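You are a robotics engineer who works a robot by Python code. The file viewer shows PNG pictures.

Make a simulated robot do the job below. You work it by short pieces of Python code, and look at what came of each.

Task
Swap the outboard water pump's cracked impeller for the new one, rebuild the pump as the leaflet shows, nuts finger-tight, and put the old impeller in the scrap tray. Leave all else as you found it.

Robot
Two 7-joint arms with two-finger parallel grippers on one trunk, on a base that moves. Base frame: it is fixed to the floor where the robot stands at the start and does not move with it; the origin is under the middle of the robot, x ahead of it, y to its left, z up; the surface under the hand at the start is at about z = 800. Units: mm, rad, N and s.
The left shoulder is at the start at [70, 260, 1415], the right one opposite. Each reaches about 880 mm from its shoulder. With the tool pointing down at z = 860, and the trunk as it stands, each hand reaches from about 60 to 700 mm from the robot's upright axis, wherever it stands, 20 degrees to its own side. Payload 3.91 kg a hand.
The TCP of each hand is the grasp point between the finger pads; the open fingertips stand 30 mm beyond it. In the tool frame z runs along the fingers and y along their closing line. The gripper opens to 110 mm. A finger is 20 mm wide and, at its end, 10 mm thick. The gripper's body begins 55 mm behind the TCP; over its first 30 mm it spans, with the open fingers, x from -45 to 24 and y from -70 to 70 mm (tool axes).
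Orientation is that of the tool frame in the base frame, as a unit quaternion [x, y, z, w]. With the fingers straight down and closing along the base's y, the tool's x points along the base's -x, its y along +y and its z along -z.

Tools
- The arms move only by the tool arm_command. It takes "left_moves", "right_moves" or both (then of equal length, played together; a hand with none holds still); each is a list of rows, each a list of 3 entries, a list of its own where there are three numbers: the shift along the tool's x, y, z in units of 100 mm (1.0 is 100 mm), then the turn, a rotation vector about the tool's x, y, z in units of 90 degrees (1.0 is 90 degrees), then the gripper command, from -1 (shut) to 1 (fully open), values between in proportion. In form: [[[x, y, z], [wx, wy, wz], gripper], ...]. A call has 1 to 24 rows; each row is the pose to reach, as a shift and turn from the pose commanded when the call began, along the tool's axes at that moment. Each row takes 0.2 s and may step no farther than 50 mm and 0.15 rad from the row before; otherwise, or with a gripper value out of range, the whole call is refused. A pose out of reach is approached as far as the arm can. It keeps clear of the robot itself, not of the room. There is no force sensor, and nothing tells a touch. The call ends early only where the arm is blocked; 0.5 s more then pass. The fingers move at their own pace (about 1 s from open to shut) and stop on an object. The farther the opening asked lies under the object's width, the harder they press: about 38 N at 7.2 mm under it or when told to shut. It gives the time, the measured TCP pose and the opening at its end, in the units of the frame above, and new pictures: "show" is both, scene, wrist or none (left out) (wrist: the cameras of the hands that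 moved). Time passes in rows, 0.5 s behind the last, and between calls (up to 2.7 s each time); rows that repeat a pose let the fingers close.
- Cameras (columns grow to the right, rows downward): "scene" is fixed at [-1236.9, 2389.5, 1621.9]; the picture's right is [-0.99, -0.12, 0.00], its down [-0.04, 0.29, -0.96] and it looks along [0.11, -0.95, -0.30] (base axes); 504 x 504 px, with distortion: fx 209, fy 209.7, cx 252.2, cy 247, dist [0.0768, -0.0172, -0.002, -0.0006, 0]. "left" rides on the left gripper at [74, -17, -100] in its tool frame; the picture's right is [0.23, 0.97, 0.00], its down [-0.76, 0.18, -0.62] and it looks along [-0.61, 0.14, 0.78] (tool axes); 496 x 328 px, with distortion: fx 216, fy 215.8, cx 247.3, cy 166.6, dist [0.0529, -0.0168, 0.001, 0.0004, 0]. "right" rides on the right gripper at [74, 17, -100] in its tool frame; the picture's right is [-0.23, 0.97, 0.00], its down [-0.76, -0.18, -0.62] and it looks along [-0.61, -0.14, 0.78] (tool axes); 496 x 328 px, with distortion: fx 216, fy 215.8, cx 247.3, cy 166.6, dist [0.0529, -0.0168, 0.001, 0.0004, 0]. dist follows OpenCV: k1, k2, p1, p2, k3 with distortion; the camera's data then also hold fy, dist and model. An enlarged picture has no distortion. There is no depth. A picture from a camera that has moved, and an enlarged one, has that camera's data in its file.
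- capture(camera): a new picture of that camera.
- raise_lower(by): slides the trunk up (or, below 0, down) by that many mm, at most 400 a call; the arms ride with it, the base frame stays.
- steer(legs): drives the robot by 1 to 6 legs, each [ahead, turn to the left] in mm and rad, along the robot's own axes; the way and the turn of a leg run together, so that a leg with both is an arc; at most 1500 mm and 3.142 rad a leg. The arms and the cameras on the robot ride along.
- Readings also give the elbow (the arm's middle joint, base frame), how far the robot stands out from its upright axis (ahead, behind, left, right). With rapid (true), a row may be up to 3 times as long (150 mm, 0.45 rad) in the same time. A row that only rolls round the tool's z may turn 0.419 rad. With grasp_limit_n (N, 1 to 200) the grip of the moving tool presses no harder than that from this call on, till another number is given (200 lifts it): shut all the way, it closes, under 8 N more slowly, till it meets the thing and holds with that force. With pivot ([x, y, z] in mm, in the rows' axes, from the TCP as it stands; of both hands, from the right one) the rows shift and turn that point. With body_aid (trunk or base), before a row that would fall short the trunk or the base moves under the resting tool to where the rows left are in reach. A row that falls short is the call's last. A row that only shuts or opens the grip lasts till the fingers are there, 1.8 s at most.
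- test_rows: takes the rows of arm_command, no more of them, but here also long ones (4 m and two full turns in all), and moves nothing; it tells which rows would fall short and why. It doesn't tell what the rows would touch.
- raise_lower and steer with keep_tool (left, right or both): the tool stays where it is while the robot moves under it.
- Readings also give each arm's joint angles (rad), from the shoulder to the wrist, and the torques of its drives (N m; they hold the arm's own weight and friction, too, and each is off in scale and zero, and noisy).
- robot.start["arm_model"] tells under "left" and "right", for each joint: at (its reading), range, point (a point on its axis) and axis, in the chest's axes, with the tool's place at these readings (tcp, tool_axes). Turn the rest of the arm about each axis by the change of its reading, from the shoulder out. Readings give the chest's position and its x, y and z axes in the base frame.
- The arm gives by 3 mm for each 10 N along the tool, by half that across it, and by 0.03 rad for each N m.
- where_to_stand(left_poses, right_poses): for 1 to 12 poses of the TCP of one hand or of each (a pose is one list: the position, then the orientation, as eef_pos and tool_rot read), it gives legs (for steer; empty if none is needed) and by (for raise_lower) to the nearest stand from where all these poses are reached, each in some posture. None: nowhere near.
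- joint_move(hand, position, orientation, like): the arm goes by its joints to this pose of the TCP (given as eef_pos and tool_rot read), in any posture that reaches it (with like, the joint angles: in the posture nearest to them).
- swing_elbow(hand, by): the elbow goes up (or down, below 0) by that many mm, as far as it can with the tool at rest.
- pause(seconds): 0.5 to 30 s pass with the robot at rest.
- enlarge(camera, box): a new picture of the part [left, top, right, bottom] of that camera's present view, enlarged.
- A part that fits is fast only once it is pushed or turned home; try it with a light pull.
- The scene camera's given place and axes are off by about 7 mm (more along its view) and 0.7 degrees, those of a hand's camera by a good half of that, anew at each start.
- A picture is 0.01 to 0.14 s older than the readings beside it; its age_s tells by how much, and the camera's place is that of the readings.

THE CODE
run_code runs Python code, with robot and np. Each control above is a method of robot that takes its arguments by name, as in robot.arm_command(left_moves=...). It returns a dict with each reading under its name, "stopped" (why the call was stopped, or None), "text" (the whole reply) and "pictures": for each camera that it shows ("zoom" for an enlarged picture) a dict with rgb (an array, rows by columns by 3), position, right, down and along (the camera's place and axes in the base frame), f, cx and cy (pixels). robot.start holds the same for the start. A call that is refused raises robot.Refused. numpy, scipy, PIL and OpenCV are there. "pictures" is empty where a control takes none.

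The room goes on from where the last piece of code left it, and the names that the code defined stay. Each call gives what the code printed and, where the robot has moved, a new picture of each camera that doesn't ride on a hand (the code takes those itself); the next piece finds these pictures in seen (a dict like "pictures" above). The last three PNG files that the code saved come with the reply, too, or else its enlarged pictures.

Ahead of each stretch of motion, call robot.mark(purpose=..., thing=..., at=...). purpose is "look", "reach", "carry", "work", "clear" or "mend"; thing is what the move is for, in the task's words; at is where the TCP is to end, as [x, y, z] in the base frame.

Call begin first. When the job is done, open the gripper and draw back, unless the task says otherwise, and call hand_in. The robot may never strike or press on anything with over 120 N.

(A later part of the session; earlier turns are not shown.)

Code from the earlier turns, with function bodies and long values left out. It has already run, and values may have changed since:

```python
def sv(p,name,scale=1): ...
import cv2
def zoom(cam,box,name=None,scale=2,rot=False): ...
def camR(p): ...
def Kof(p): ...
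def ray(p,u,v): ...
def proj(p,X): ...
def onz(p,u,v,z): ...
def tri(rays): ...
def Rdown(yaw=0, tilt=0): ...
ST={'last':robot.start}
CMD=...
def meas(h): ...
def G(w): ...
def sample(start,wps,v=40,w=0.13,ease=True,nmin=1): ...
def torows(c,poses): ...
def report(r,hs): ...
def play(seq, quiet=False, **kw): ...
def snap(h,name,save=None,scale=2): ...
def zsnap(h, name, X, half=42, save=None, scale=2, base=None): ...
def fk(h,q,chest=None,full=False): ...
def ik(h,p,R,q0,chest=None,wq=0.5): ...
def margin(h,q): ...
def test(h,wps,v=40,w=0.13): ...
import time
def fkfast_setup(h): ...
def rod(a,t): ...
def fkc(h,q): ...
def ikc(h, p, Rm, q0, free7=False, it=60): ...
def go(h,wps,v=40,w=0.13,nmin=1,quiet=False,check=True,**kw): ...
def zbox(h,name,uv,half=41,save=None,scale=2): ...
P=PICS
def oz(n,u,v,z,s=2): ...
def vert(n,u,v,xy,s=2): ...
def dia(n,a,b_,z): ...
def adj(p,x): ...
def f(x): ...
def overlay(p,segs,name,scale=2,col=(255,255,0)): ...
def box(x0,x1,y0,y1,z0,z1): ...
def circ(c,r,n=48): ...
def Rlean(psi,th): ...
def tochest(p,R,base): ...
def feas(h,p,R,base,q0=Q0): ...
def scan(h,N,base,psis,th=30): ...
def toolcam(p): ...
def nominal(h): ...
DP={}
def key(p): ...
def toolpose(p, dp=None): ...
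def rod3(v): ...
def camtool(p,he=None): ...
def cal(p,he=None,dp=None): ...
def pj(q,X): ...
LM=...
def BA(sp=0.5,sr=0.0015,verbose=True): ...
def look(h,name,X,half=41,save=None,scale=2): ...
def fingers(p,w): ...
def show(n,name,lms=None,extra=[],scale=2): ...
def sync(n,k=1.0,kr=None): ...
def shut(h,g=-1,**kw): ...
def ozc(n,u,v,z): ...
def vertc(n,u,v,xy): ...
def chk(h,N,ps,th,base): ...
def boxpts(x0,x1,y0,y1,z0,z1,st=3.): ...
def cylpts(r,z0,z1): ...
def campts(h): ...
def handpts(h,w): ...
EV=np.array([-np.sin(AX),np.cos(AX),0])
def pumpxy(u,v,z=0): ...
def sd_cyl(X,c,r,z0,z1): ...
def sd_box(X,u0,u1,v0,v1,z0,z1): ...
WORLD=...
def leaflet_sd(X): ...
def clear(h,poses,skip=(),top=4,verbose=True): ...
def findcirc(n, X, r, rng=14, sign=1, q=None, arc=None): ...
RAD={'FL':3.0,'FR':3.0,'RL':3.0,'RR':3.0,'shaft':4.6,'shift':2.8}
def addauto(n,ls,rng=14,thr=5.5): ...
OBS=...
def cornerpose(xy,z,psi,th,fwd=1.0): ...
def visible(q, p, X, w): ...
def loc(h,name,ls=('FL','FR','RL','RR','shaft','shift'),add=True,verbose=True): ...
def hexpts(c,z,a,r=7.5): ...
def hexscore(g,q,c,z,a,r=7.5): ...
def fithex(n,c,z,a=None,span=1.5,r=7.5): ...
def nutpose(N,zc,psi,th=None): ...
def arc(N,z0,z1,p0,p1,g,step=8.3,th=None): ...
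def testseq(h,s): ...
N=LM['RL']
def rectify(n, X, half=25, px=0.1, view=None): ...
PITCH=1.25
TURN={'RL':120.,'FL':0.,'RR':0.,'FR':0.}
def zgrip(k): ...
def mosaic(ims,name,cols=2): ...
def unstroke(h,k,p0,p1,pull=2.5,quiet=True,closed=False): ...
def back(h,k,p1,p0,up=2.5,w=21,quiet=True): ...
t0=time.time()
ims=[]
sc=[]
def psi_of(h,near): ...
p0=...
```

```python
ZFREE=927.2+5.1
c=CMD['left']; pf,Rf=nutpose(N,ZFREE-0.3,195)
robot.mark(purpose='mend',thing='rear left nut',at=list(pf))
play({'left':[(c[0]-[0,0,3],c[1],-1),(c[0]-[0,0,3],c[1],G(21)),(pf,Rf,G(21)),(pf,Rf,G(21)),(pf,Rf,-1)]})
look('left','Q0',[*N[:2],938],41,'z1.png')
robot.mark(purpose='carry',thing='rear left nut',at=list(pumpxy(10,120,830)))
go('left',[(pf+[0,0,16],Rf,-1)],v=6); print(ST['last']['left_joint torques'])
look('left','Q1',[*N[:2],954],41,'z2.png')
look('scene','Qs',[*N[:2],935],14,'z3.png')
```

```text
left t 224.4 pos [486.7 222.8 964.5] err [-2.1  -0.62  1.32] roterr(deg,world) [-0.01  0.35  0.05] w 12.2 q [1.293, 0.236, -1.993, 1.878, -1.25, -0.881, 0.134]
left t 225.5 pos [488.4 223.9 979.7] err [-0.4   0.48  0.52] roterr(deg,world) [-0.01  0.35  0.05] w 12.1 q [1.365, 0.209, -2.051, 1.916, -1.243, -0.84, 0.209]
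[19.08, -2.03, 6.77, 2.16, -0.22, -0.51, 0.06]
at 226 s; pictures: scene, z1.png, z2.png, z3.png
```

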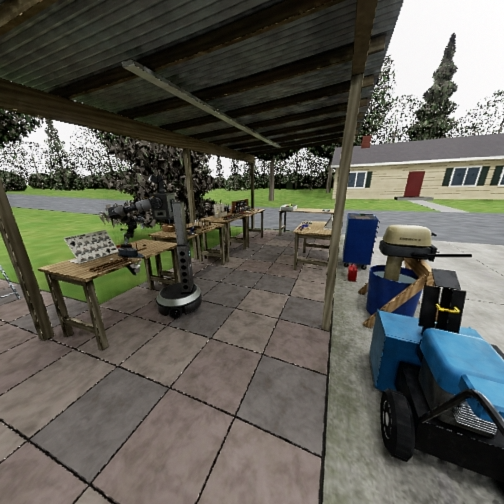

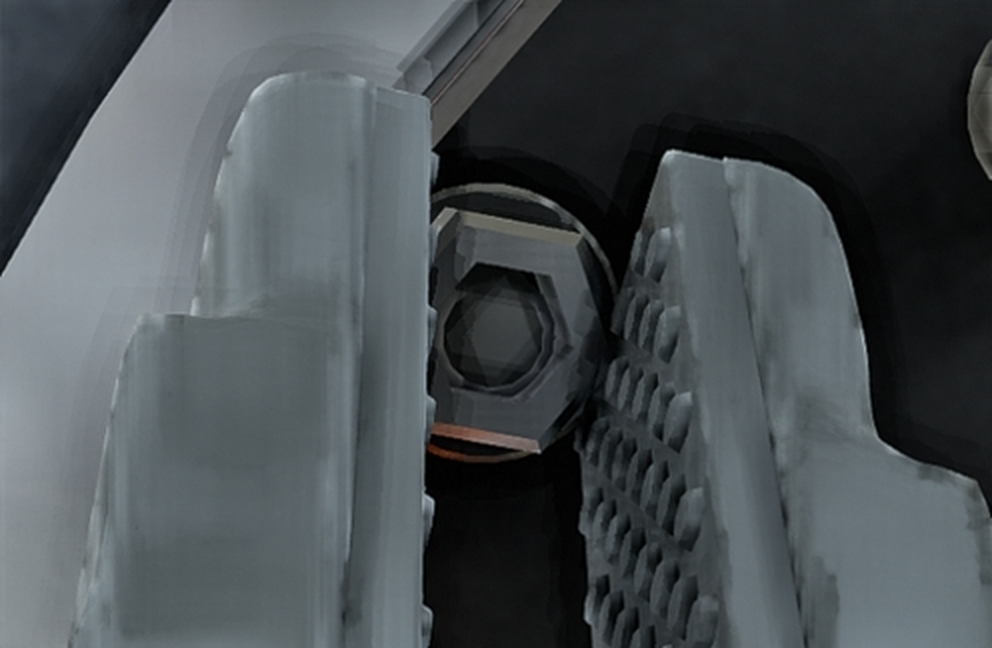

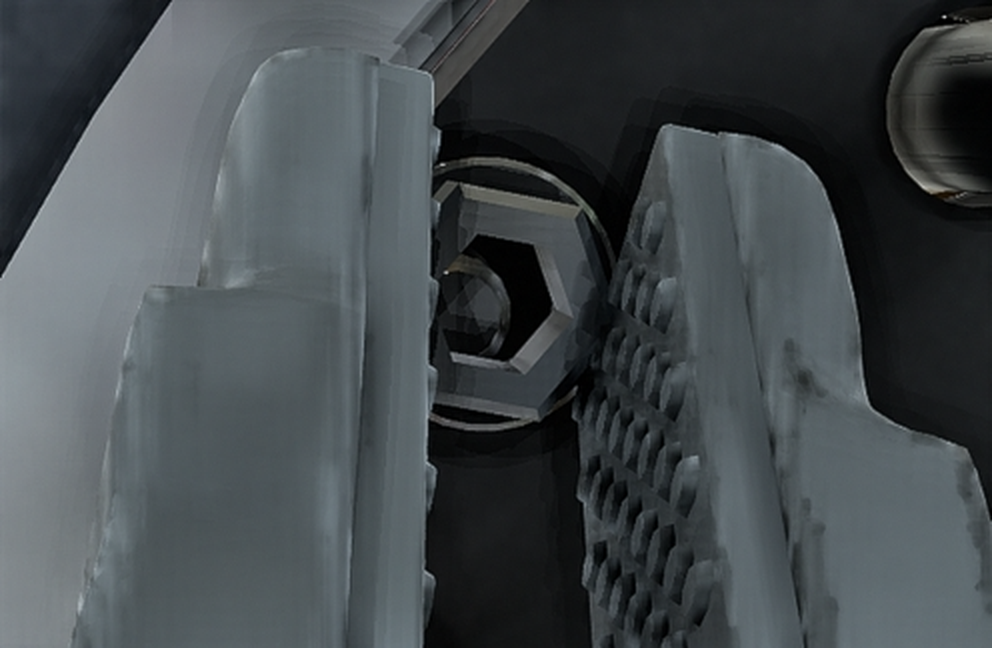

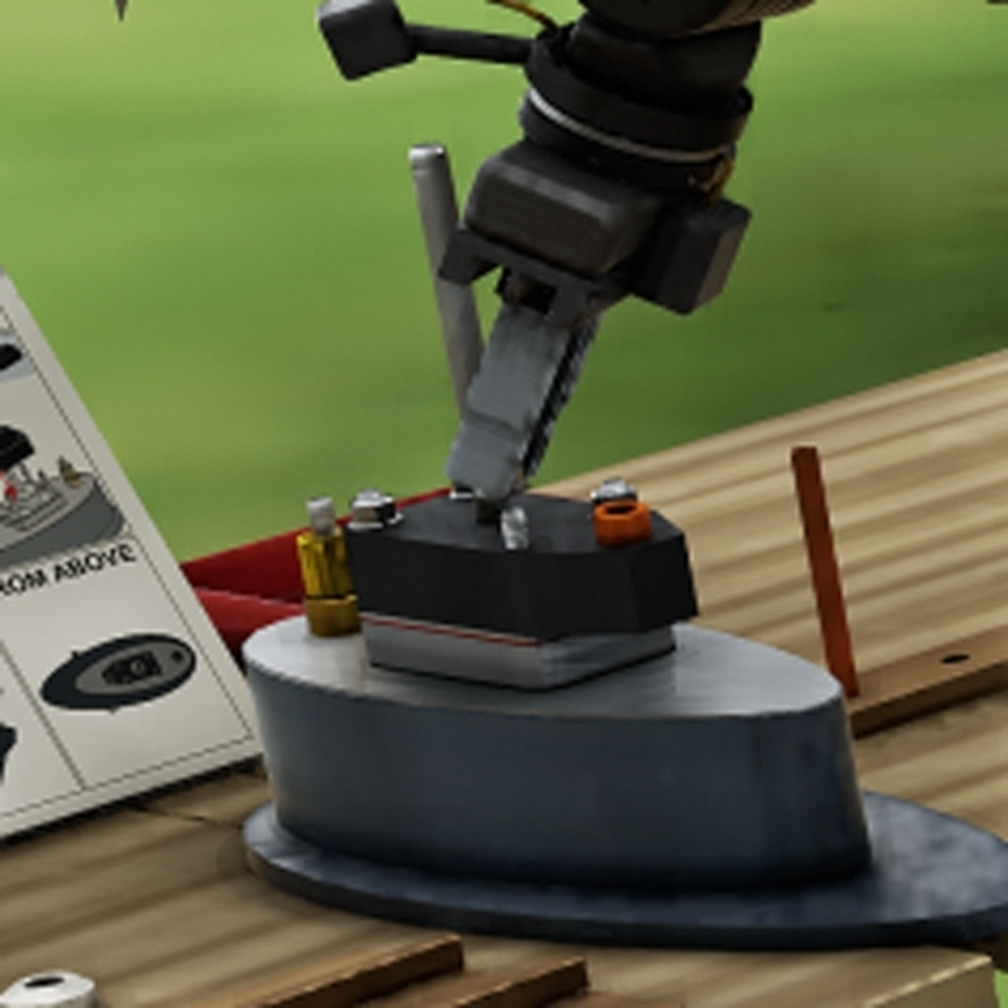

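```python
WORLD['RL']=('c',LM['RL'][:2],3.8,880,937.6)
NUT_AT={'RL':pumpxy(10,120,800),'FL':pumpxy(62,120,800)}
NUT_PICK={}
pp,Rp=nutpose(NUT_AT['RL'],803.3,135)
c=CMD['left']; ST['held_left']=12
wp=[(c[0]+[-3,30,6],Rlean(175,28),-1),(pp+[-10,-5,110],Rlean(145,28),-1),(pp+[0,0,25],Rp,-1),(pp,Rp,-1,12)]
clear('left',sample(c,wp),top=5)
ST['held_left']=0
for th in(32,34,36):
    clear('left',[(*nutpose(LM['FL'],927,ps,th),G(21)) for ps in(54,74,94,114)],skip=('FL','housing'),top=3)
    print(scan('left',[*LM['FL'][:2],928],[57,6,12.5,1415],[46,50,54,58,114],th))
go('left',wp)
play({'left':[(pp,Rp,G(22))]}); NUT_PICK['RL']=(pp,Rp,135)
look('left','Q2',NUT_AT['RL']+[0,0,9],41,'z1.png'); print(fithex('Q2',NUT_AT['RL'],809.5,span=2.4))
```

```text
clear left [('table', (3.3, 'tip', 11)), ('RL', (11.5, 'tip', 0)), ('shaft', (18.1, 'tip', 0)), ('RR', (23.8, 'tip', 0)), ('grom', (25.1, 'tip', 0))]
clear left [('shaft', (5.6, 'body', 3)), ('FR', (9.0, 'tip', 3)), ('shift', (29.4, 'tip', 2))]
 0.08/-3.0 0.16/-3.0 0.23/-2.9 0.30/-2.9 0.63/-2.0
clear left [('shaft', (6.0, 'finger', 3)), ('FR', (9.4, 'tip', 3)), ('shift', (29.9, 'tip', 2))]
 0.04/-3.0 0.12/-3.0 0.20/-2.9 0.28/-2.9 0.64/-2.0
clear left [('shaft', (6.0, 'finger', 3)), ('FR', (9.8, 'tip', 3)), ('shift', (30.1, 'tip', 0))]
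    .      0.08/-2.9 0.17/-2.9 0.25/-2.9 0.64/-2.0
left t 228.3 pos [559.9 315.9 834.9] err [-1.4  -0.06  0.42] roterr(deg,world) [-0.02  0.09  0.04] w 12.1 q [1.136, 0.454, -2.168, 1.201, -0.227, -0.016, -1.784]
left t 229.1 pos [559.7 315.5 834.9] err [-1.6  -0.46  0.42] roterr(deg,world) [-0.02  0.09  0.04] w 22.0 q [1.136, 0.454, -2.168, 1.201, -0.227, -0.016, -1.784]
(np.float64(7.008708819885336), np.float64(45.668113330759006), array([567.17, 309.76, 809.5 ]))
at 229 s; pictures: scene, z1.png
```

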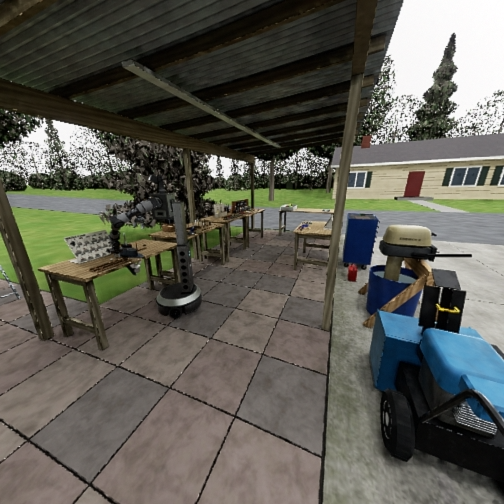

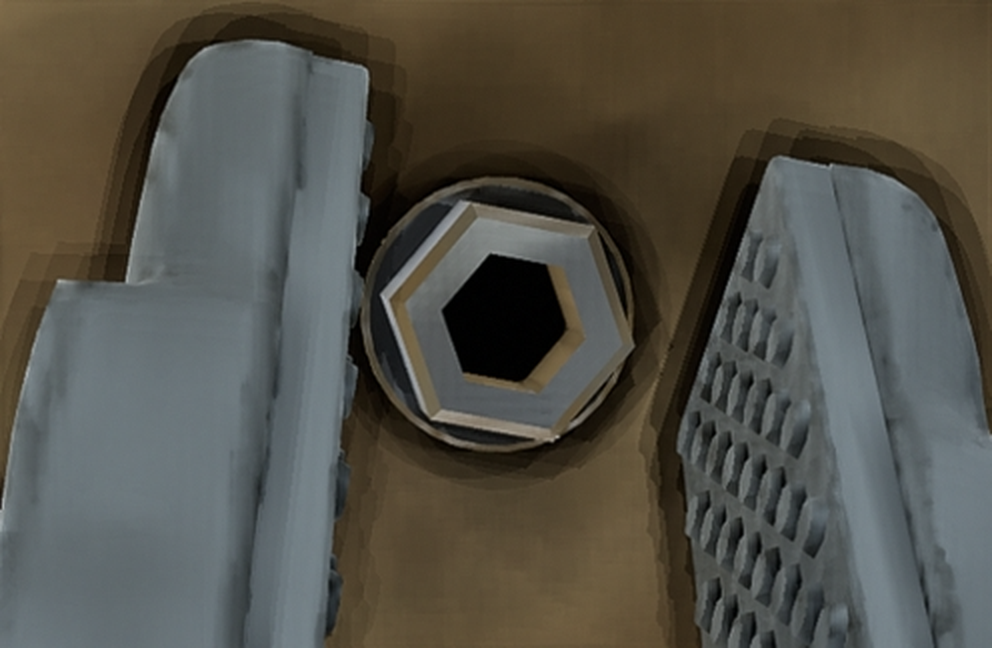

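```python
WORLD['nRL']=('c',NUT_AT['RL'][:2],8.5,800,810)
CMD['left'][0]=CMD['left'][0]+[-0.5,0,0.6]
c=CMD['left']; N=LM['FL']; THS={'RL':28,'FL':33,'FR':33,'RR':28}; TH=33
ph,Rh_=nutpose(N,940,54)
wp=[(c[0]+[0,0,30],c[1],G(22),25),(c[0]+[5,-20,140],Rlean(100,32),G(21)),(ph+[0,20,14],Rlean(62,33),G(21)),(ph,Rh_,G(21),20)]
clear('left',sample(c,wp),top=5)
robot.mark(purpose='reach',thing='front left nut',at=list(ph-[0,0,13]))
go('left',wp)
ST['hidden']=()
t,Rm=loc('left','R',ls=('FL','FR','RL','RR','shift'))
look('left','R1',[*N[:2],933],41); show('R1','z1.png',extra=fingers(P['R1'],21)+[hexpts(N,933.5,13)])
```

```text
clear left [('FL', (3.4, 'tip', 13)), ('nRL', (6.2, 'tip', 0)), ('shaft', (12.5, 'tip', 13)), ('table', (15.7, 'tip', 0)), ('housing', (16.0, 'tip', 13))]
left t 232.4 pos [572.9 215.2 969.8] err [ 0.22 -0.43 -0.81] roterr(deg,world) [-0.2   0.19  0.14] w 22.0 q [1.471, 0.059, -2.471, 0.956, -0.473, 0.927, -2.709]
  weak FL 2.4
loc R ['FR', 'RL', 'shift'] res [-0.92  1.82  0.82 -1.34 -0.7  -0.42] corr [ 1.64 -0.34  0.18] vs cmd [ 1.94 -0.02 -0.78] [-0.15  0.18  0.13]
R1 FL 514 332
at 232 s; pictures: scene, z1.png
```

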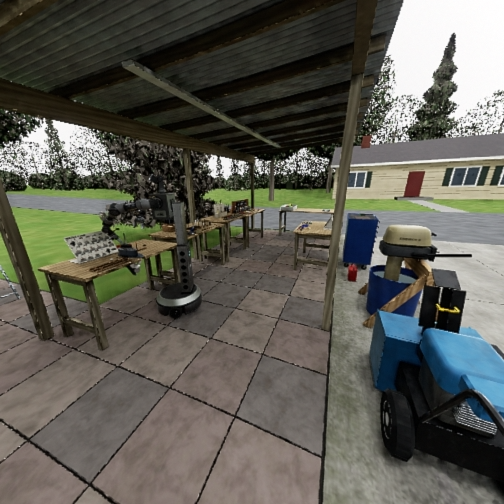

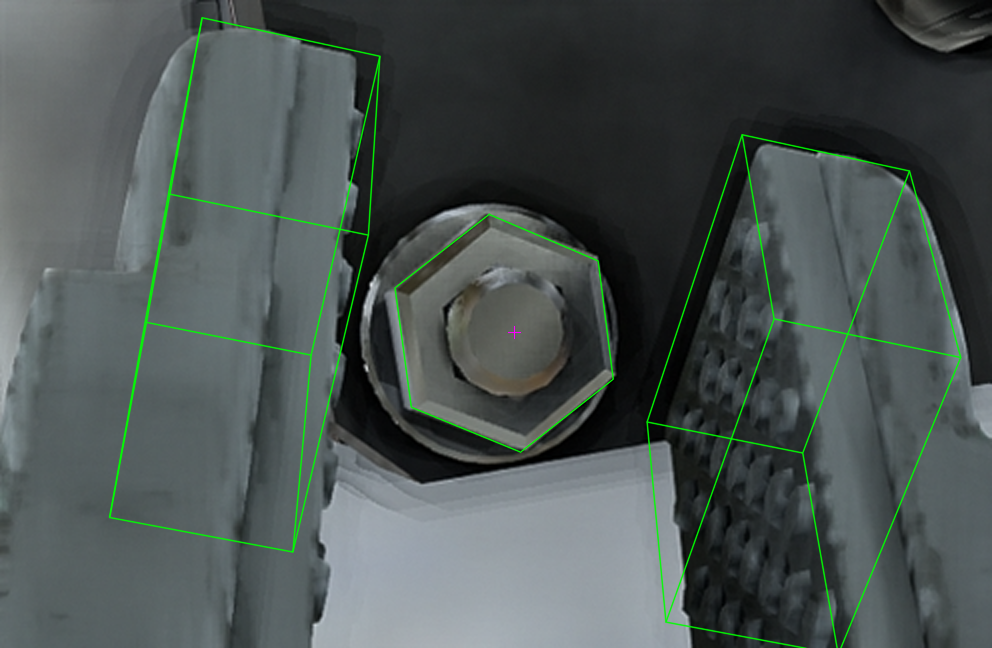

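```python
for n in ('M2','O'):
    for l in ('FL','RL','RR','shift'):
        uv,s=findcirc(n+'_'+l,LM[l],RAD[l],8)
        if s>5.5: OBS.append((n+'_'+l,l,*uv))
t0=time.time(); BA(sp=0.55); print(time.time()-t0)
for n in('K','M','M2','O','R'): print(n,DP[key(P[n])][3:])
SH=LM['shaft'][:2].copy()
t,Rm=toolpose(P['R']); print(t-CMD['left'][0], ph-nutpose(LM['FL'],940,54)[0])
```

```text
cost 26.2 n 66
left [ 0.02  0.24 -0.1 ] [-0.75 -2.84 -3.88] sd [0.32 0.23 0.45]
right [ 0.33 -0.17 -0.09] [3.58 0.77 0.18] sd [0.73 0.65 0.64]
  FL [565.25 207.32 939.01] [0.3  0.23 0.53]
  FR [554.99 168.81 939.02] [0.29 0.28 0.53]
  RL [495.92 225.88 939.01] [0.23 0.22 0.53]
  RR [485.6  187.38 939.01] [0.22 0.24 0.53]
  grom [462.56 214.71 940.7 ] [1.3  0.82 4.8 ]
  h1 [515.37  45.34 811.65] [0.47 0.58 1.18]
  h2 [502.8   -3.88 810.17] [0.49 0.89 1.67]
  h3 [487.4  -61.62 809.99] [0.59 1.06 1.64]
  imp [ 553.71 -158.7   816.43] [0.77 1.27 1.67]
  shaft [ 525.45  197.37 1063.8 ] [0.27 0.25 0.54]
  shift [614.04 173.58 924.57] [0.43 0.32 0.64]
  tube [ 463.85  214.02 1025.52] [0.37 0.3  0.76]
  tube2 [515.6   44.55 908.64] [0.52 0.59 1.12]
pose corr [0.5, 0.5, 0.8, 0.3, 1.5, 0.1, 0.6, 0.2, 0.3, 0.6, 0.7, 1.0, 0.6, 0.6, 0.6, 0.5, 0.0, 0.2]
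8.027593851089478
K [0.06 0.71 0.02]
M [ 0.27 -0.49  0.19]
M2 [ 0.36 -0.53  0.08]
O [ 0.21 -0.6   0.1 ]
R [0.42 0.07 0.21]
[ 0.72  0.39 -0.76] [ 1.11 -0.39  0.  ]
at 232 s; pictures: none, as the robot has not moved
```

```python
Z0=928.1; THREAD=4.15*360
def zgrip(k): return Z0+min(max(TURN[k],0),THREAD)/360*PITCH
WORLD['housing']=('b',-82,47,-30,30,890,925.2); WORLD['shaft']=('c',SH,6.2,870,1064); WORLD['grom']=('c',LM['tube'][:2],9,900,939.5)
for k in('FL','FR','RR'): WORLD[k]=('c',LM[k][:2],8.5,923,939)
WORLD['RL']=('c',LM['RL'][:2],3.8,880,939); LM['ring']=np.array([*SH,934.3])
def cycle(h,k,p0,p1,ret=True,w=21,lift=0,bias=0,first=False):
    # close at p0, turn to p1, (open and swing back)
    N=LM[k]; z=zgrip(k); TURN[k]+=p1-p0; z1=zgrip(k); th=THS[k]; g=G(w); c=CMD[h]
    s=([] if first else [(c[0],c[1],-1)])+arc(N,z+bias,z1+bias,p0,p1,-1,8.58,th)
    if ret:
        s+=[(s[-1][0],s[-1][1],g)]; b_=arc(N,z1+lift,z1+lift,p1,p0,g,8.58,th)
        b_[-2]=(b_[-2][0]-[0,0,lift/2],b_[-2][1],g); b_[-1]=(b_[-1][0]-[0,0,lift],b_[-1][1],g)
        if len(s)+len(b_)<=24: s+=b_
        else:
            r=play({h:s},quiet=True)
            if r['stopped']: return r
            s=b_
    r=play({h:s},quiet=True); return r
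def nutview(h,k):
    look(h,'tmpz',[*LM[k][:2],zgrip(k)+6.7],41); o=fithex('tmpz',LM[k],zgrip(k)+6.7,span=1.8)
    t,Rm=toolpose(P['tmpz']); print(k,'turns %.2f'%(TURN[k]/360),'t',ST['last']['t'],'hex %.1f'%o[1],'s %.1f'%o[0],'nut in tool',Rm.T@(o[2]-t),'w',ST['last'][h+'_grip_width'],'err',t-CMD[h][0])
    return P['tmpz']['rgb']
N=LM['FL']; p0,R0_=nutpose(N,Z0,54)
go('left',[(p0,R0_,G(21))],v=6)
ims=[nutview('left','FL')]
print(testseq('left',arc(N,Z0,Z0,54,114,-1,8.58,33)))
robot.mark(purpose='work',thing='front left nut',at=list(p0))
cycle('left','FL',54,114,ret=False); ims.append(nutview('left','FL'))
look('scene','tmps',[*N[:2],935],14,'z2.png')
mosaic(ims,'z1.png')
```

```text
left t 233.4 pos [571.7 216.8 957.9] err [ 0.13  0.78 -0.81] roterr(deg,world) [-0.12  0.1   0.25] w 22.0 q [1.443, 0.052, -2.482, 0.93, -0.461, 0.927, -2.714]
FL turns 0.00 t 233.4 hex 14.5 s 7.2 nut in tool [-3.24 -0.6  25.36] w 22.0 err [-0.17  1.23 -0.91]
every row is in reach
FL turns 0.17 t 235.6 hex 23.7 s 4.3 nut in tool [-3.06  1.01 26.66] w 12.3 err [-0.16  1.49  0.12]
at 236 s; pictures: scene, z2.png, z1.png
```

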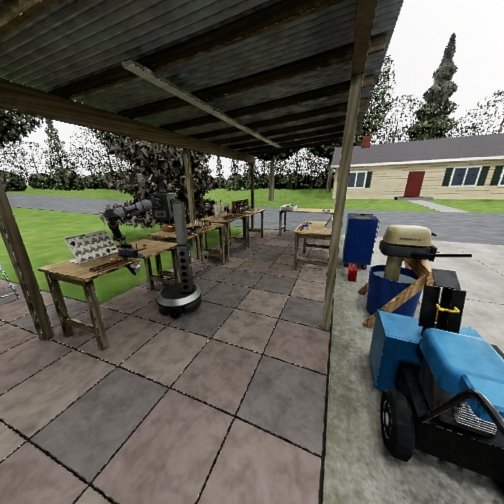

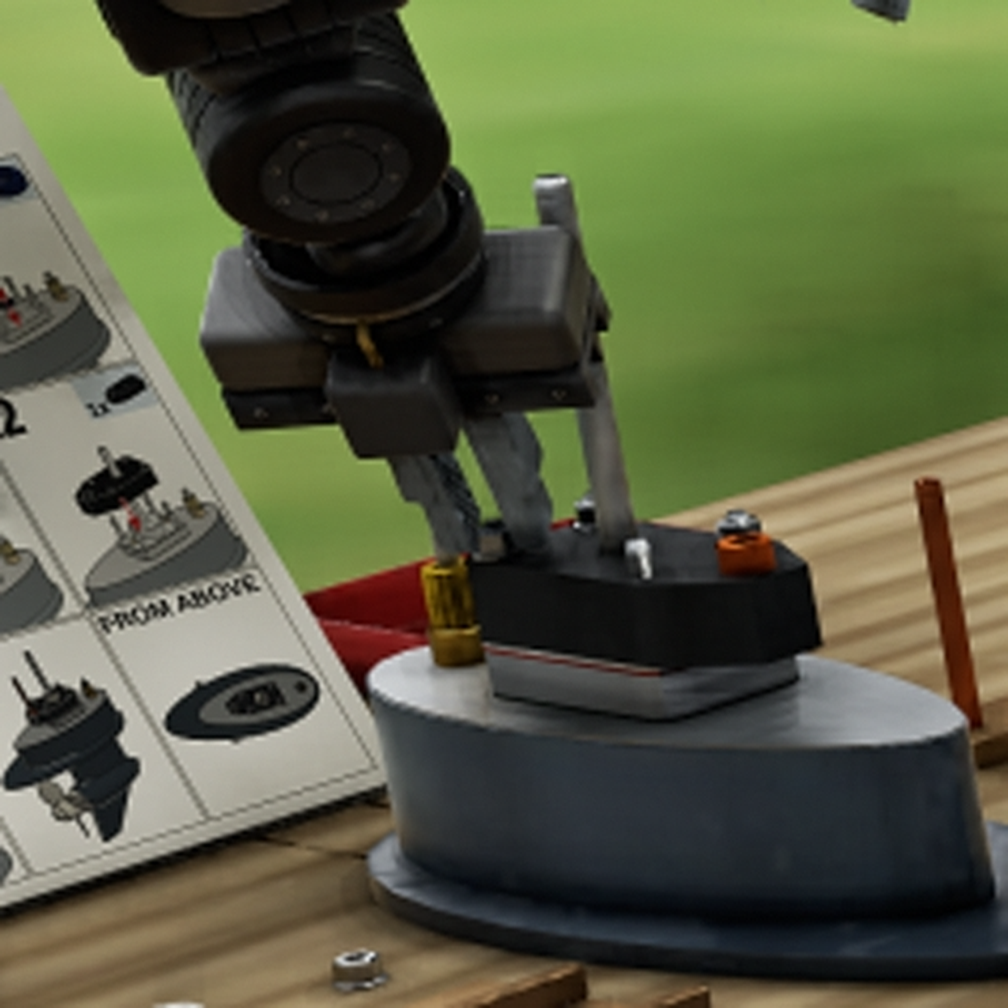

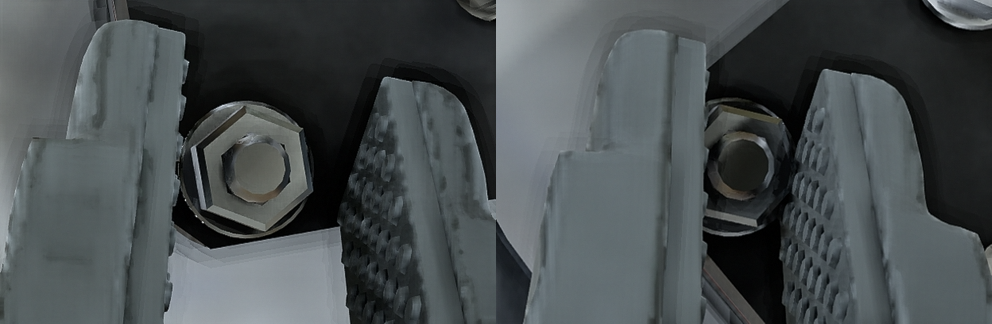

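```python
CMD['left'][0]=CMD['left'][0]+[0,1.1,-0.2]
TURN['FL']=69
def swing(h,k,p0,w=21,lift=0):
    c=CMD[h]; N=LM[k]; z=zgrip(k); g=G(w); p1=psi_of(h,p0+ (60 if psi_of(h,p0)>p0 else -60))
    b_=arc(N,z+lift,z+lift,p1,p0,g,8.58,THS[k])
    b_[-2]=(b_[-2][0]-[0,0,lift/2],b_[-2][1],g); b_[-1]=(b_[-1][0]-[0,0,lift],b_[-1][1],g)
    return play({h:[(c[0],c[1],g)]+b_},quiet=True)
def sceneview(k,z=933):
    look('scene','tmps',[*LM[k][:2],z],14); im=cv2.resize(rectify('tmps',[*LM[k][:2],z],half=16),(240,240))
    cv2.line(im,(0,120),(30,120),(255,255,0),1); cv2.putText(im,'%.2f'%(TURN[k]/360),(4,16),0,.55,(255,255,0),1); return im
swing('left','FL',54)
ims=[];sc=[sceneview('FL')]
for i in range(20):
    r=cycle('left','FL',54,114)
    if r['stopped']: break
    if i%4==3: ims.append(nutview('left','FL'))
    if i%2==1: sc.append(sceneview('FL'))
mosaic(ims,'z1.png'); mosaic(sc,'z2.png',4)
```

```text
FL turns 0.86 t 255.4 hex 22.3 s 7.3 nut in tool [-4.78 -0.55 26.03] w 21.0 err [-1.06  0.53  0.49]
FL turns 1.52 t 273.3 hex 23.5 s 6.8 nut in tool [-4.16  1.73 25.56] w 21.0 err [ 1.83 -1.4  -0.2 ]
FL turns 2.19 t 290.6 hex 23.4 s 7.1 nut in tool [-4.06  0.86 25.05] w 20.9 err [ 0.49 -0.31 -0.73]
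FL turns 2.86 t 308.3 hex 23.3 s 6.8 nut in tool [-3.61 -0.08 25.65] w 20.9 err [ 1.01  0.37 -0.47]
FL turns 3.52 t 326.1 hex 22.0 s 6.8 nut in tool [-4.57  1.03 25.66] w 20.9 err [ 0.05 -0.61  0.09]
at 326 s; pictures: scene, z1.png, z2.png
```

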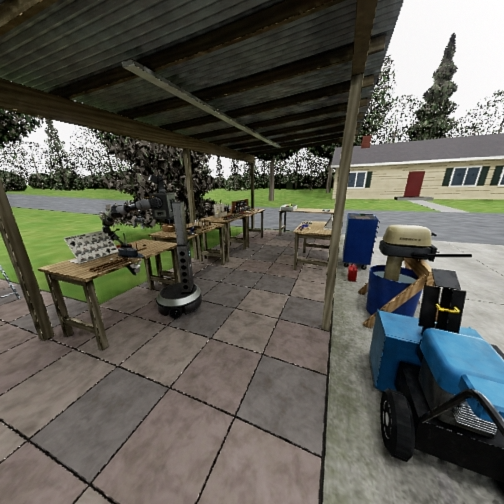

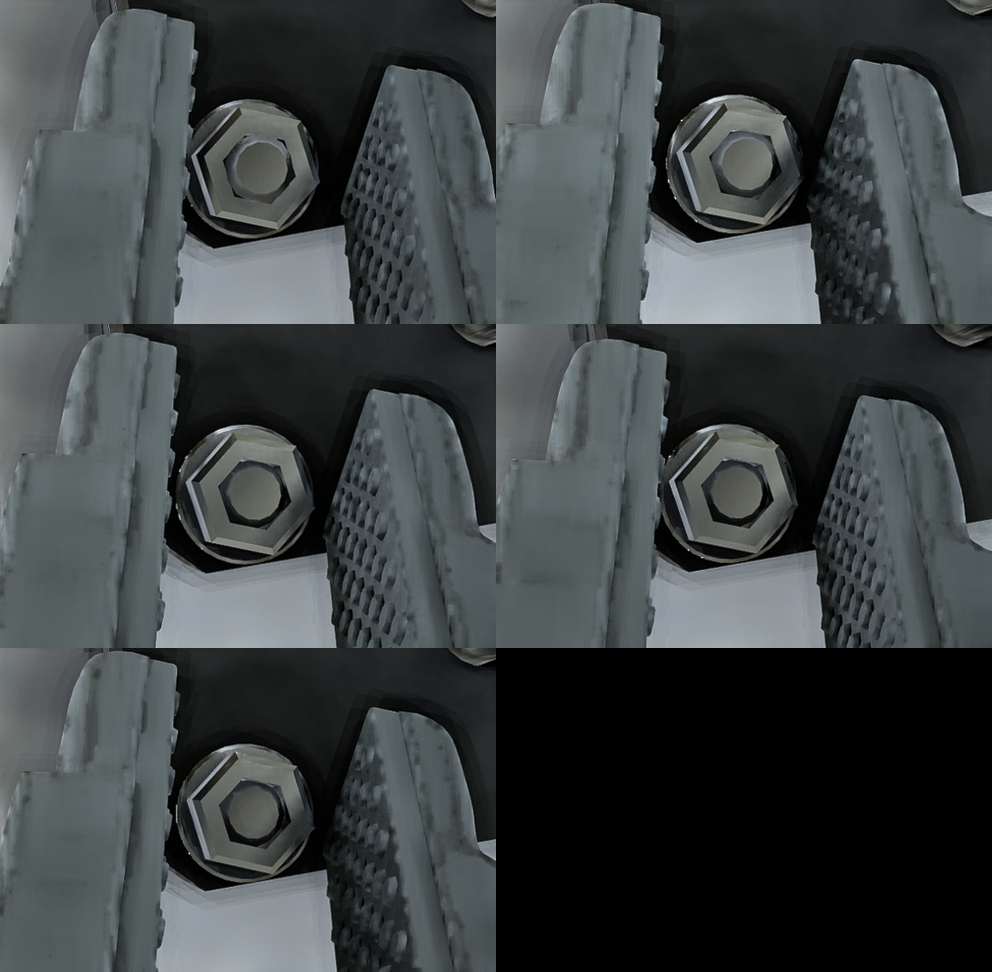

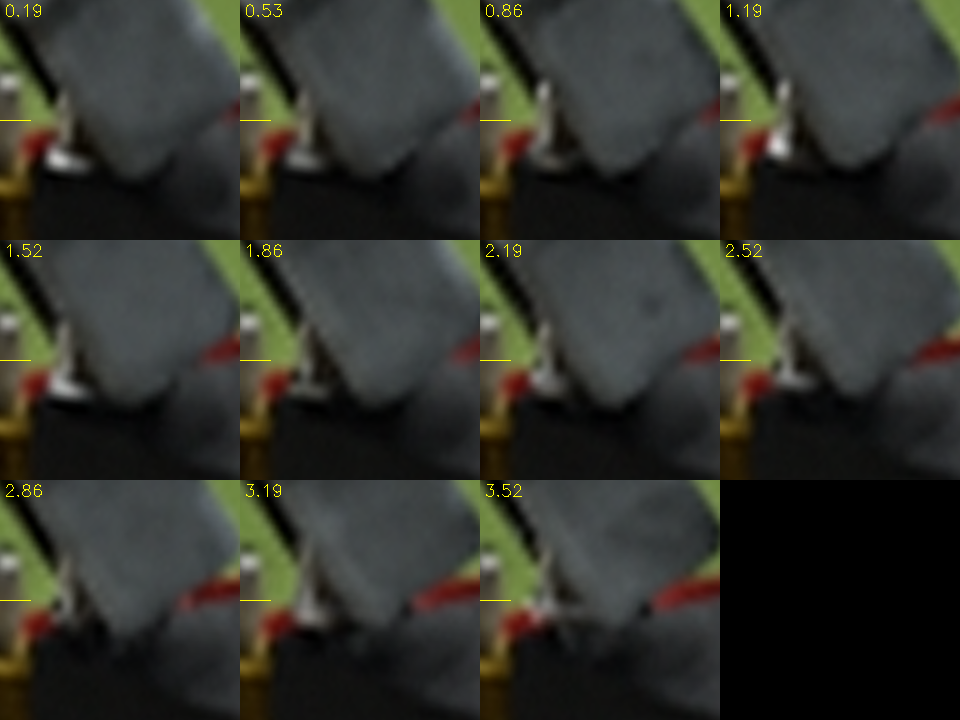

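```python
def trylift(h,k,up=4.5):
    c=CMD[h]; b0=snap(h,'tmp'); z0=toolpose(b0)[0][2]; tq0=ST['last'][h+'_joint torques'][0]; p=c[0].copy()
    r=play({h:[(p+[0,0,up/2],c[1],-1),(p+[0,0,up],c[1],-1)]},quiet=True)
    b0=snap(h,'tmp'); z1=toolpose(b0)[0][2]
    print(k,'turns %.2f'%(TURN[k]/360),'lift %.1f of %.1f'%(z1-z0,up),'tq',tq0,r[h+'_joint torques'][0],'w',r[h+'_grip_width'])
    return z1-z0,r[h+'_joint torques'][0]-tq0
for i in range(3): cycle('left','FL',54,114)
sc=[sceneview('FL')]
cycle('left','FL',54,114,ret=False); sc.append(sceneview('FL'))
trylift('left','FL'); sc.append(sceneview('FL'))
mosaic(sc,'z2.png',3)
```

```text
FL turns 4.19 lift 2.8 of 4.5 tq 20.09 20.66 w 12.2
at 343 s; pictures: scene, z2.png
```

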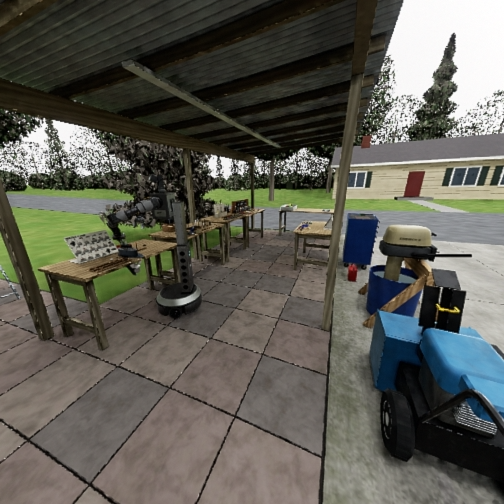

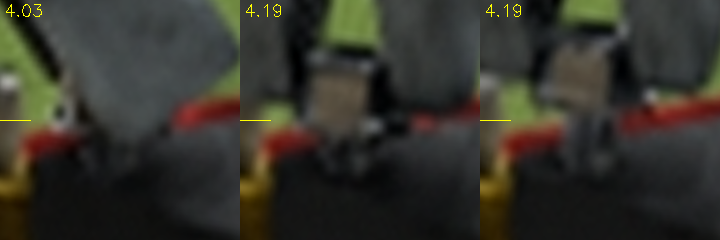

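```python
WORLD['FL']=('c',LM['FL'][:2],3.8,880,939)
pp,Rp=nutpose(NUT_AT['FL'],803.2,114,33)
c=CMD['left']; ST['held_left']=12
wp=[(c[0]+[0,0,12],c[1],-1,8),(c[0]+EV*40+[0,0,14],c[1],-1),(pp+[0,0,90]-EV*5,Rp,-1),(pp+[0,0,22],Rp,-1),(pp,Rp,-1,12)]
clear('left',sample(c,wp),top=5); ST['held_left']=0
robot.mark(purpose='carry',thing='front left nut',at=list(pp))
go('left',wp)
play({'left':[(pp,Rp,G(22))]}); NUT_PICK['FL']=(pp,Rp,114)
look('left','S2',NUT_AT['FL']+[0,0,9],41,'z1.png'); print(fithex('S2',NUT_AT['FL'],810,span=2.4))
WORLD['nFL']=('c',NUT_AT['FL'][:2],8.5,800,810)
THS['RR']=33; N=LM['RR']
clear('left',[(*nutpose(N,Z0,ps,33),G(21)) for ps in range(94,215,10)],skip=('RR','housing'),top=4)
c=CMD['left']; ph,Rh_=nutpose(N,942,106,33)
wp=[(c[0]+[0,0,30],c[1],G(22),25),(c[0]+[-40,-10,150],Rlean(112,33),G(21)),(ph+[-12,35,22],Rlean(108,33),G(21)),(ph,Rh_,G(21),20)]
clear('left',sample(c,wp),top=5)
```

```text
clear left [('table', (3.2, 'tip', 9)), ('FL', (3.7, 'tip', 0)), ('shaft', (7.3, 'body', 1)), ('housing', (16.2, 'tip', 0)), ('FR', (17.1, 'tip', 0))]
left t 345.1 pos [613.  305.6 833.6] err [ 0.15 -1.03 -0.21] roterr(deg,world) [0.17 0.25 0.3 ] w 12.2 q [1.019, 0.248, -1.876, 0.579, -0.517, 0.489, -2.407]
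left t 346.5 pos [613.1 307.3 833.4] err [ 0.25  0.67 -0.41] roterr(deg,world) [0.17 0.25 0.3 ] w 22.0 q [1.018, 0.25, -1.874, 0.583, -0.517, 0.487, -2.407]
(np.float64(6.377551529502747), np.float64(23.635490066495166), array([616.3 , 297.79, 810.  ]))
clear left [('grom', (2.4, 'tip', 10)), ('shaft', (5.7, 'finger', 0)), ('RL', (10.7, 'finger', 4)), ('FR', (38.7, 'tip', 2))]
clear left [('RR', (3.8, 'tip', 10)), ('nFL', (5.9, 'tip', 0)), ('shaft', (6.4, 'finger', 10)), ('grom', (13.8, 'tip', 9)), ('table', (15.1, 'tip', 0))]
at 347 s; pictures: scene, z1.png
```

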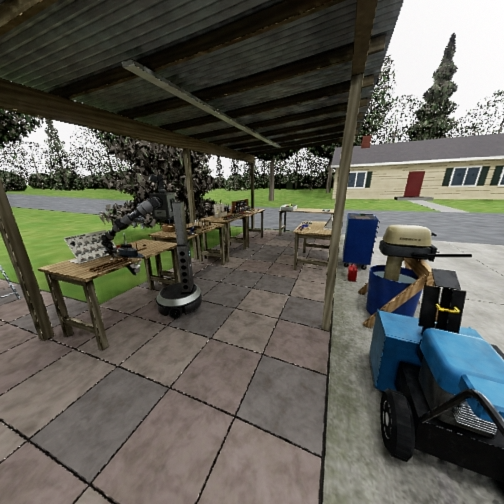

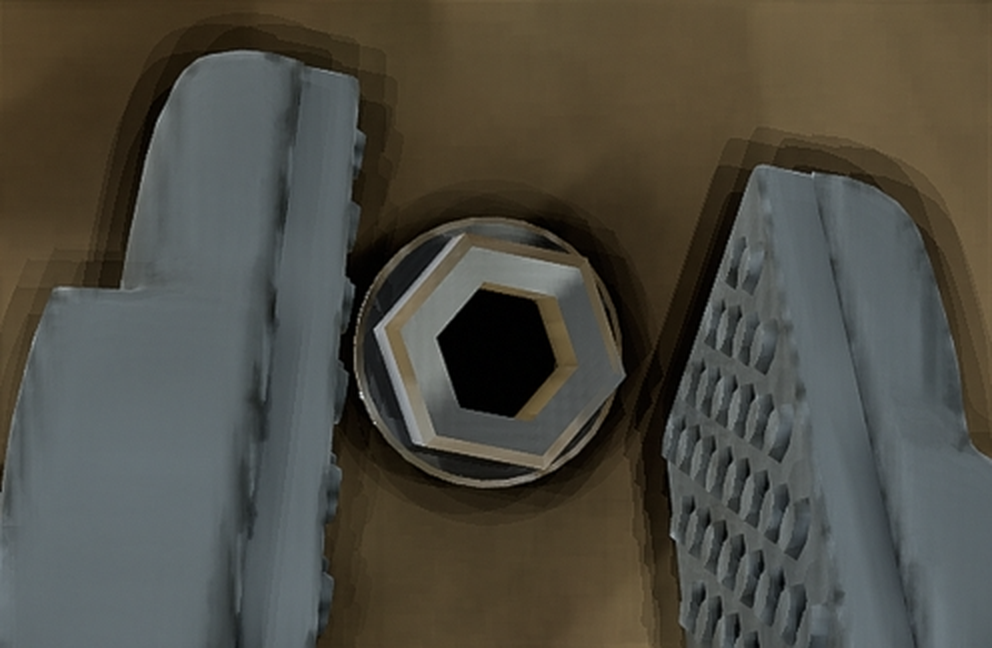

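```python
wp=[(c[0]+[0,0,30],c[1],G(22),25),(c[0]+[-70,-10,160],Rlean(114,33),G(21)),(ph+[-18,25,22],Rlean(110,33),G(21)),(ph,Rh_,G(21),14)]
clear('left',sample(c,wp),top=5)
robot.mark(purpose='reach',thing='rear right nut',at=list(ph-[0,0,14]))
go('left',wp)
t,Rm=loc('left','T',ls=('FL','FR','RL','RR','shift'))
look('left','T1',[*N[:2],935],41); show('T1','z1.png',extra=fingers(P['T1'],21)+[hexpts(N,934.8,16)])
print(testseq('left',[(*nutpose(N,Z0,106,33),0)]+arc(N,Z0,Z0,106,214,-1,8.58,33)))
print(scan('left',[*N[:2],928],[57,6,12.5,1415],[94,106,166,186,196,206,214,226],33))
```

```text
clear left [('RR', (3.8, 'tip', 11)), ('nFL', (5.7, 'tip', 0)), ('shaft', (6.4, 'finger', 11)), ('grom', (14.9, 'tip', 9)), ('table', (14.9, 'tip', 0))]
left t 349.3 pos [482.8 196.3 972.3] err [ 0.16 -1.41 -0.31] roterr(deg,world) [ 0.04 -0.    0.29] w 22.0 q [1.143, 0.59, -1.728, 1.768, -0.7, -0.166, -2.103]
  weak RR 1.9
loc T ['FR'] res [-0.22  0.27] corr [ 0.1   0.5  -0.06] vs cmd [ 0.09 -0.05 -0.83] [ 0.01 -0.09  0.26]
T1 RR 512 332
every row is in reach
 0.62/-2.3 0.65/-2.1 0.56/-1.0 0.33/ 0.0 0.22/ 0.5 0.16/ 0.8 0.13/ 0.9 0.11/ 1.1
at 349 s; pictures: scene, z1.png
```

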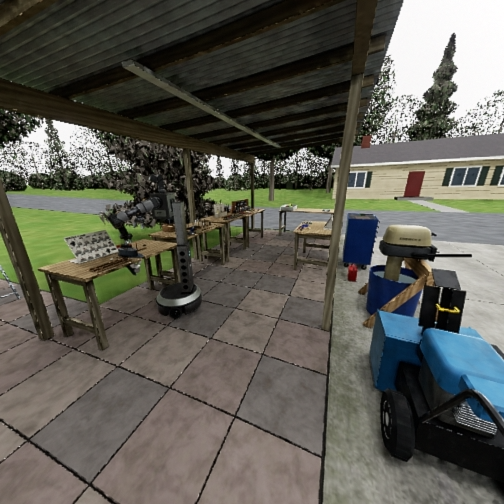

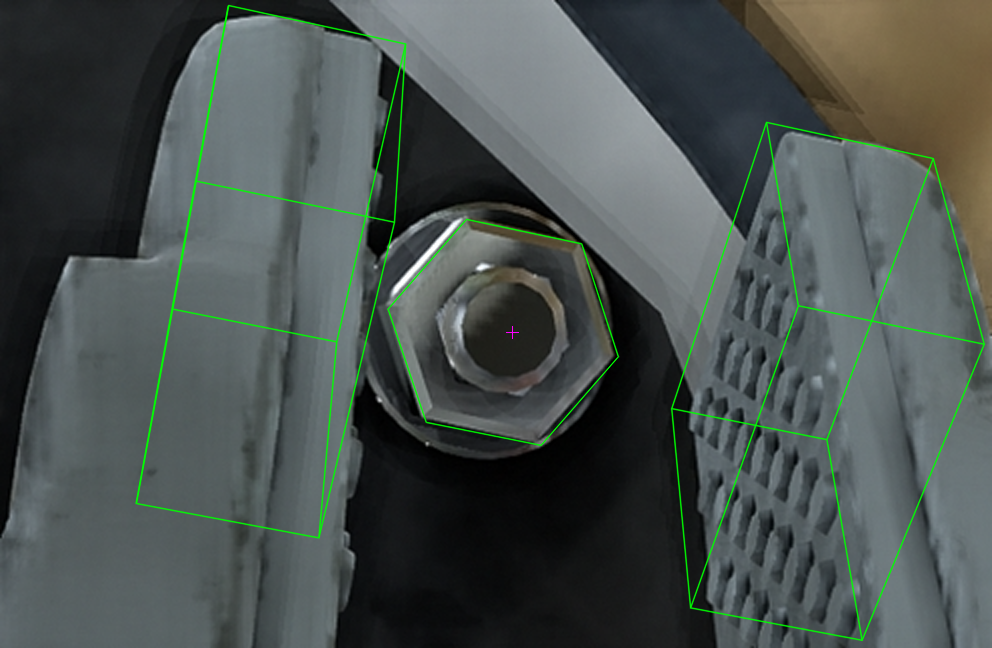

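```python
p0,R0_=nutpose(N,Z0,106,33)
go('left',[(p0,R0_,G(21))],v=6)
ims=[nutview('left','RR')]
robot.mark(purpose='work',thing='rear right nut',at=list(p0))
for i in range(24):
    r=cycle('left','RR',106,166)
    if r['stopped']: break
    if i in(0,5,11,17,23): ims.append(nutview('left','RR'))
else:
    cycle('left','RR',106,166,ret=False); sc=[sceneview('RR')]
    trylift('left','RR'); sc.append(sceneview('RR')); mosaic(sc,'z2.png',2)
mosaic(ims,'z1.png')
```

```text
left t 350.4 pos [482.3 198.3 959.4] err [-0.34  0.59  0.69] roterr(deg,world) [ 0.04 -0.    0.29] w 22.0 q [1.119, 0.581, -1.735, 1.733, -0.679, -0.162, -2.135]
RR turns 0.00 t 350.4 hex 14.8 s 7.0 nut in tool [-4.07  0.82 26.43] w 22.0 err [-0.61  0.88  0.47]
RR turns 0.17 t 354.4 hex 14.7 s 7.2 nut in tool [-4.46  0.05 25.48] w 20.9 err [-0.81 -0.01 -0.15]
RR turns 1.00 t 376.3 hex 15.1 s 7.5 nut in tool [-4.21  1.03 24.83] w 20.9 err [ 0.59  0.07 -0.81]
RR turns 2.00 t 401.9 hex 14.7 s 7.5 nut in tool [-5.73 -0.34 27.2 ] w 20.9 err [-0.46 -0.54  2.07]
RR turns 3.00 t 427.7 hex 14.2 s 7.0 nut in tool [-4.7   0.86 25.89] w 20.9 err [-0.08 -0.73  0.36]
RR turns 4.00 t 453.3 hex 16.9 s 5.9 nut in tool [-2.97 -0.01 24.89] w 20.9 err [-0.29  0.45 -1.42]
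RR turns 4.17 lift 4.0 of 4.5 tq 17.52 17.43 w 12.0
at 457 s; pictures: scene, z2.png, z1.png
```

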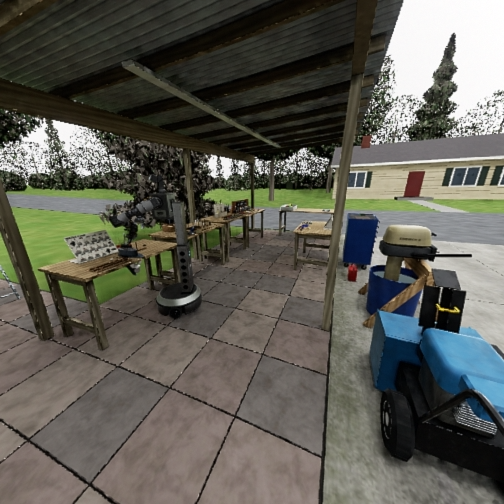

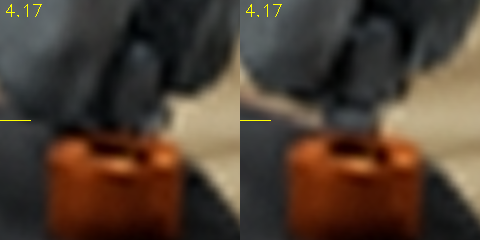

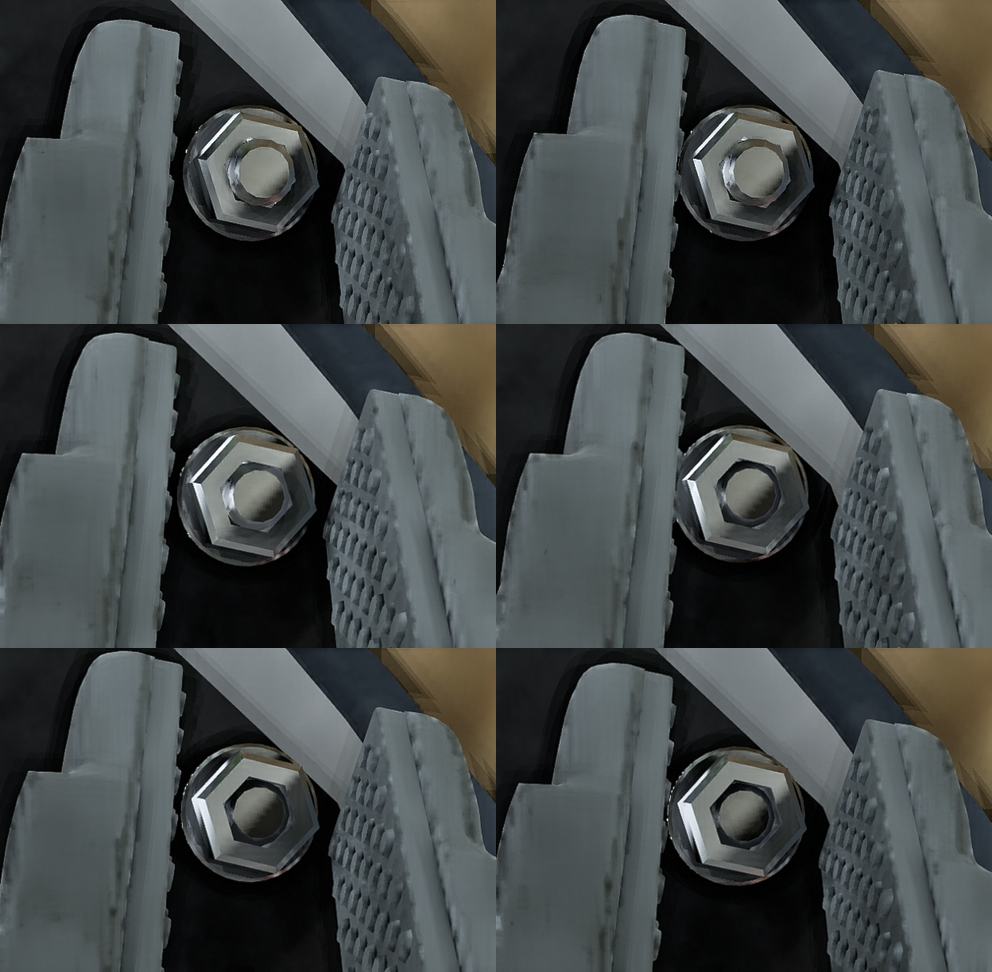

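```python
WORLD['RR']=('c',LM['RR'][:2],3.8,880,939)
NUT_AT['RR']=pumpxy(62,172,800)
pp,Rp=nutpose(NUT_AT['RR'],803.2,150,33)
c=CMD['left']; ST['held_left']=12
wp=[(c[0]+[0,0,14],c[1],-1,8),(c[0]+[-6,40,26],c[1],-1,30),(c[0]+[30,105,15],Rlean(158,33),-1),(pp+[-10,-5,80],Rp,-1),(pp+[0,0,22],Rp,-1),(pp,Rp,-1,12)]
clear('left',sample(c,wp),top=5); ST['held_left']=0
robot.mark(purpose='carry',thing='rear right nut',at=list(pp))
go('left',wp)
play({'left':[(pp,Rp,G(22))]}); NUT_PICK['RR']=(pp,Rp,150)
look('left','U2',NUT_AT['RR']+[0,0,9],41,'z1.png'); print(fithex('U2',NUT_AT['RR'],810,span=2.4))
WORLD['nRR']=('c',NUT_AT['RR'][:2],8.5,800,810)
N=LM['FR']; c=CMD['right']; ph,Rh_=nutpose(N,952,-110,33)
wpr=[(ph+[-8,-70,50],Rlean(-106,33),G(30)),(ph,Rh_,G(21),20)]
clear('right',sample(c,wpr),top=5); print(testseq('right',sample(c,wpr)))
cl=CMD['left']; wpl=[(cl[0]+[0,0,30],cl[1],G(24),20),(cl[0]+[-50,5,110],Rlean(158,40),G(60))]
clear('left',sample(cl,wpl))
robot.mark(purpose='reach',thing='front right nut',at=list(ph-[0,0,24]))
play({'left':sample(cl,wpl),'right':sample(c,wpr)})
t,Rm=loc('right','V',ls=('FL','FR','RL','RR','shift'))
look('right','V1',[*N[:2],935],41); show('V1','z2.png',extra=fingers(P['V1'],21)+[hexpts(N,934.8,14)])
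```

```text
clear left [('table', (3.2, 'tip', 12)), ('RR', (3.9, 'tip', 0)), ('grom', (14.9, 'tip', 0)), ('shaft', (16.3, 'tip', 0)), ('housing', (16.5, 'tip', 0))]
left t 459.5 pos [619.6 352.5 832.8] err [-0.94 -0.34 -1.01] roterr(deg,world) [0.17 0.14 0.18] w 12.0 q [1.0, 0.436, -1.862, 0.944, -0.281, 0.003, -1.81]
left t 460.3 pos [620.7 353.6 833.6] err [ 0.16  0.76 -0.21] roterr(deg,world) [0.17 0.14 0.18] w 22.2 q [1.002, 0.436, -1.862, 0.944, -0.283, 0.003, -1.808]
(np.float64(7.061666226733224), np.float64(0.07636503364341962), array([629.26, 348.51, 810.  ]))
clear right [('shaft', (11.1, 'tip', 9)), ('FR', (13.2, 'tip', 9)), ('housing', (26.8, 'tip', 9)), ('FL', (33.1, 'tip', 9)), ('shift', (44.9, 'tip', 9))]
every row is in reach
clear left [('nRR', (4.3, 'tip', 0)), ('table', (12.9, 'tip', 0)), ('nFL', (23.2, 'tip', 0)), ('ring', (28.4, 'tip', 0))]
left t 462.9 pos [570.2 355.8 943. ] err [-0.34 -2.04 -0.81] roterr(deg,world) [-0.06  0.01  0.27] w 60.1 q [1.089, 0.764, -1.813, 1.613, -0.239, -0.393, -1.677]
right t 462.9 pos [552.3 159.1 983.1] err [0.99 0.39 0.49] roterr(deg,world) [-0.17 -0.18  0.06] w 21.0 q [1.201, 0.213, -1.765, 1.58, -0.681, -0.494, -1.487]
  weak FR 2.6
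loc V ['FL', 'RR', 'shift'] res [-0.19  0.27 -1.09 -0.42  0.81 -0.14] corr [-0.19  0.58  0.75] vs cmd [0.1  0.77 1.2 ] [-0.15 -0.25  0.13]
V1 FR 493 330
at 463 s; pictures: scene, z1.png, z2.png
```

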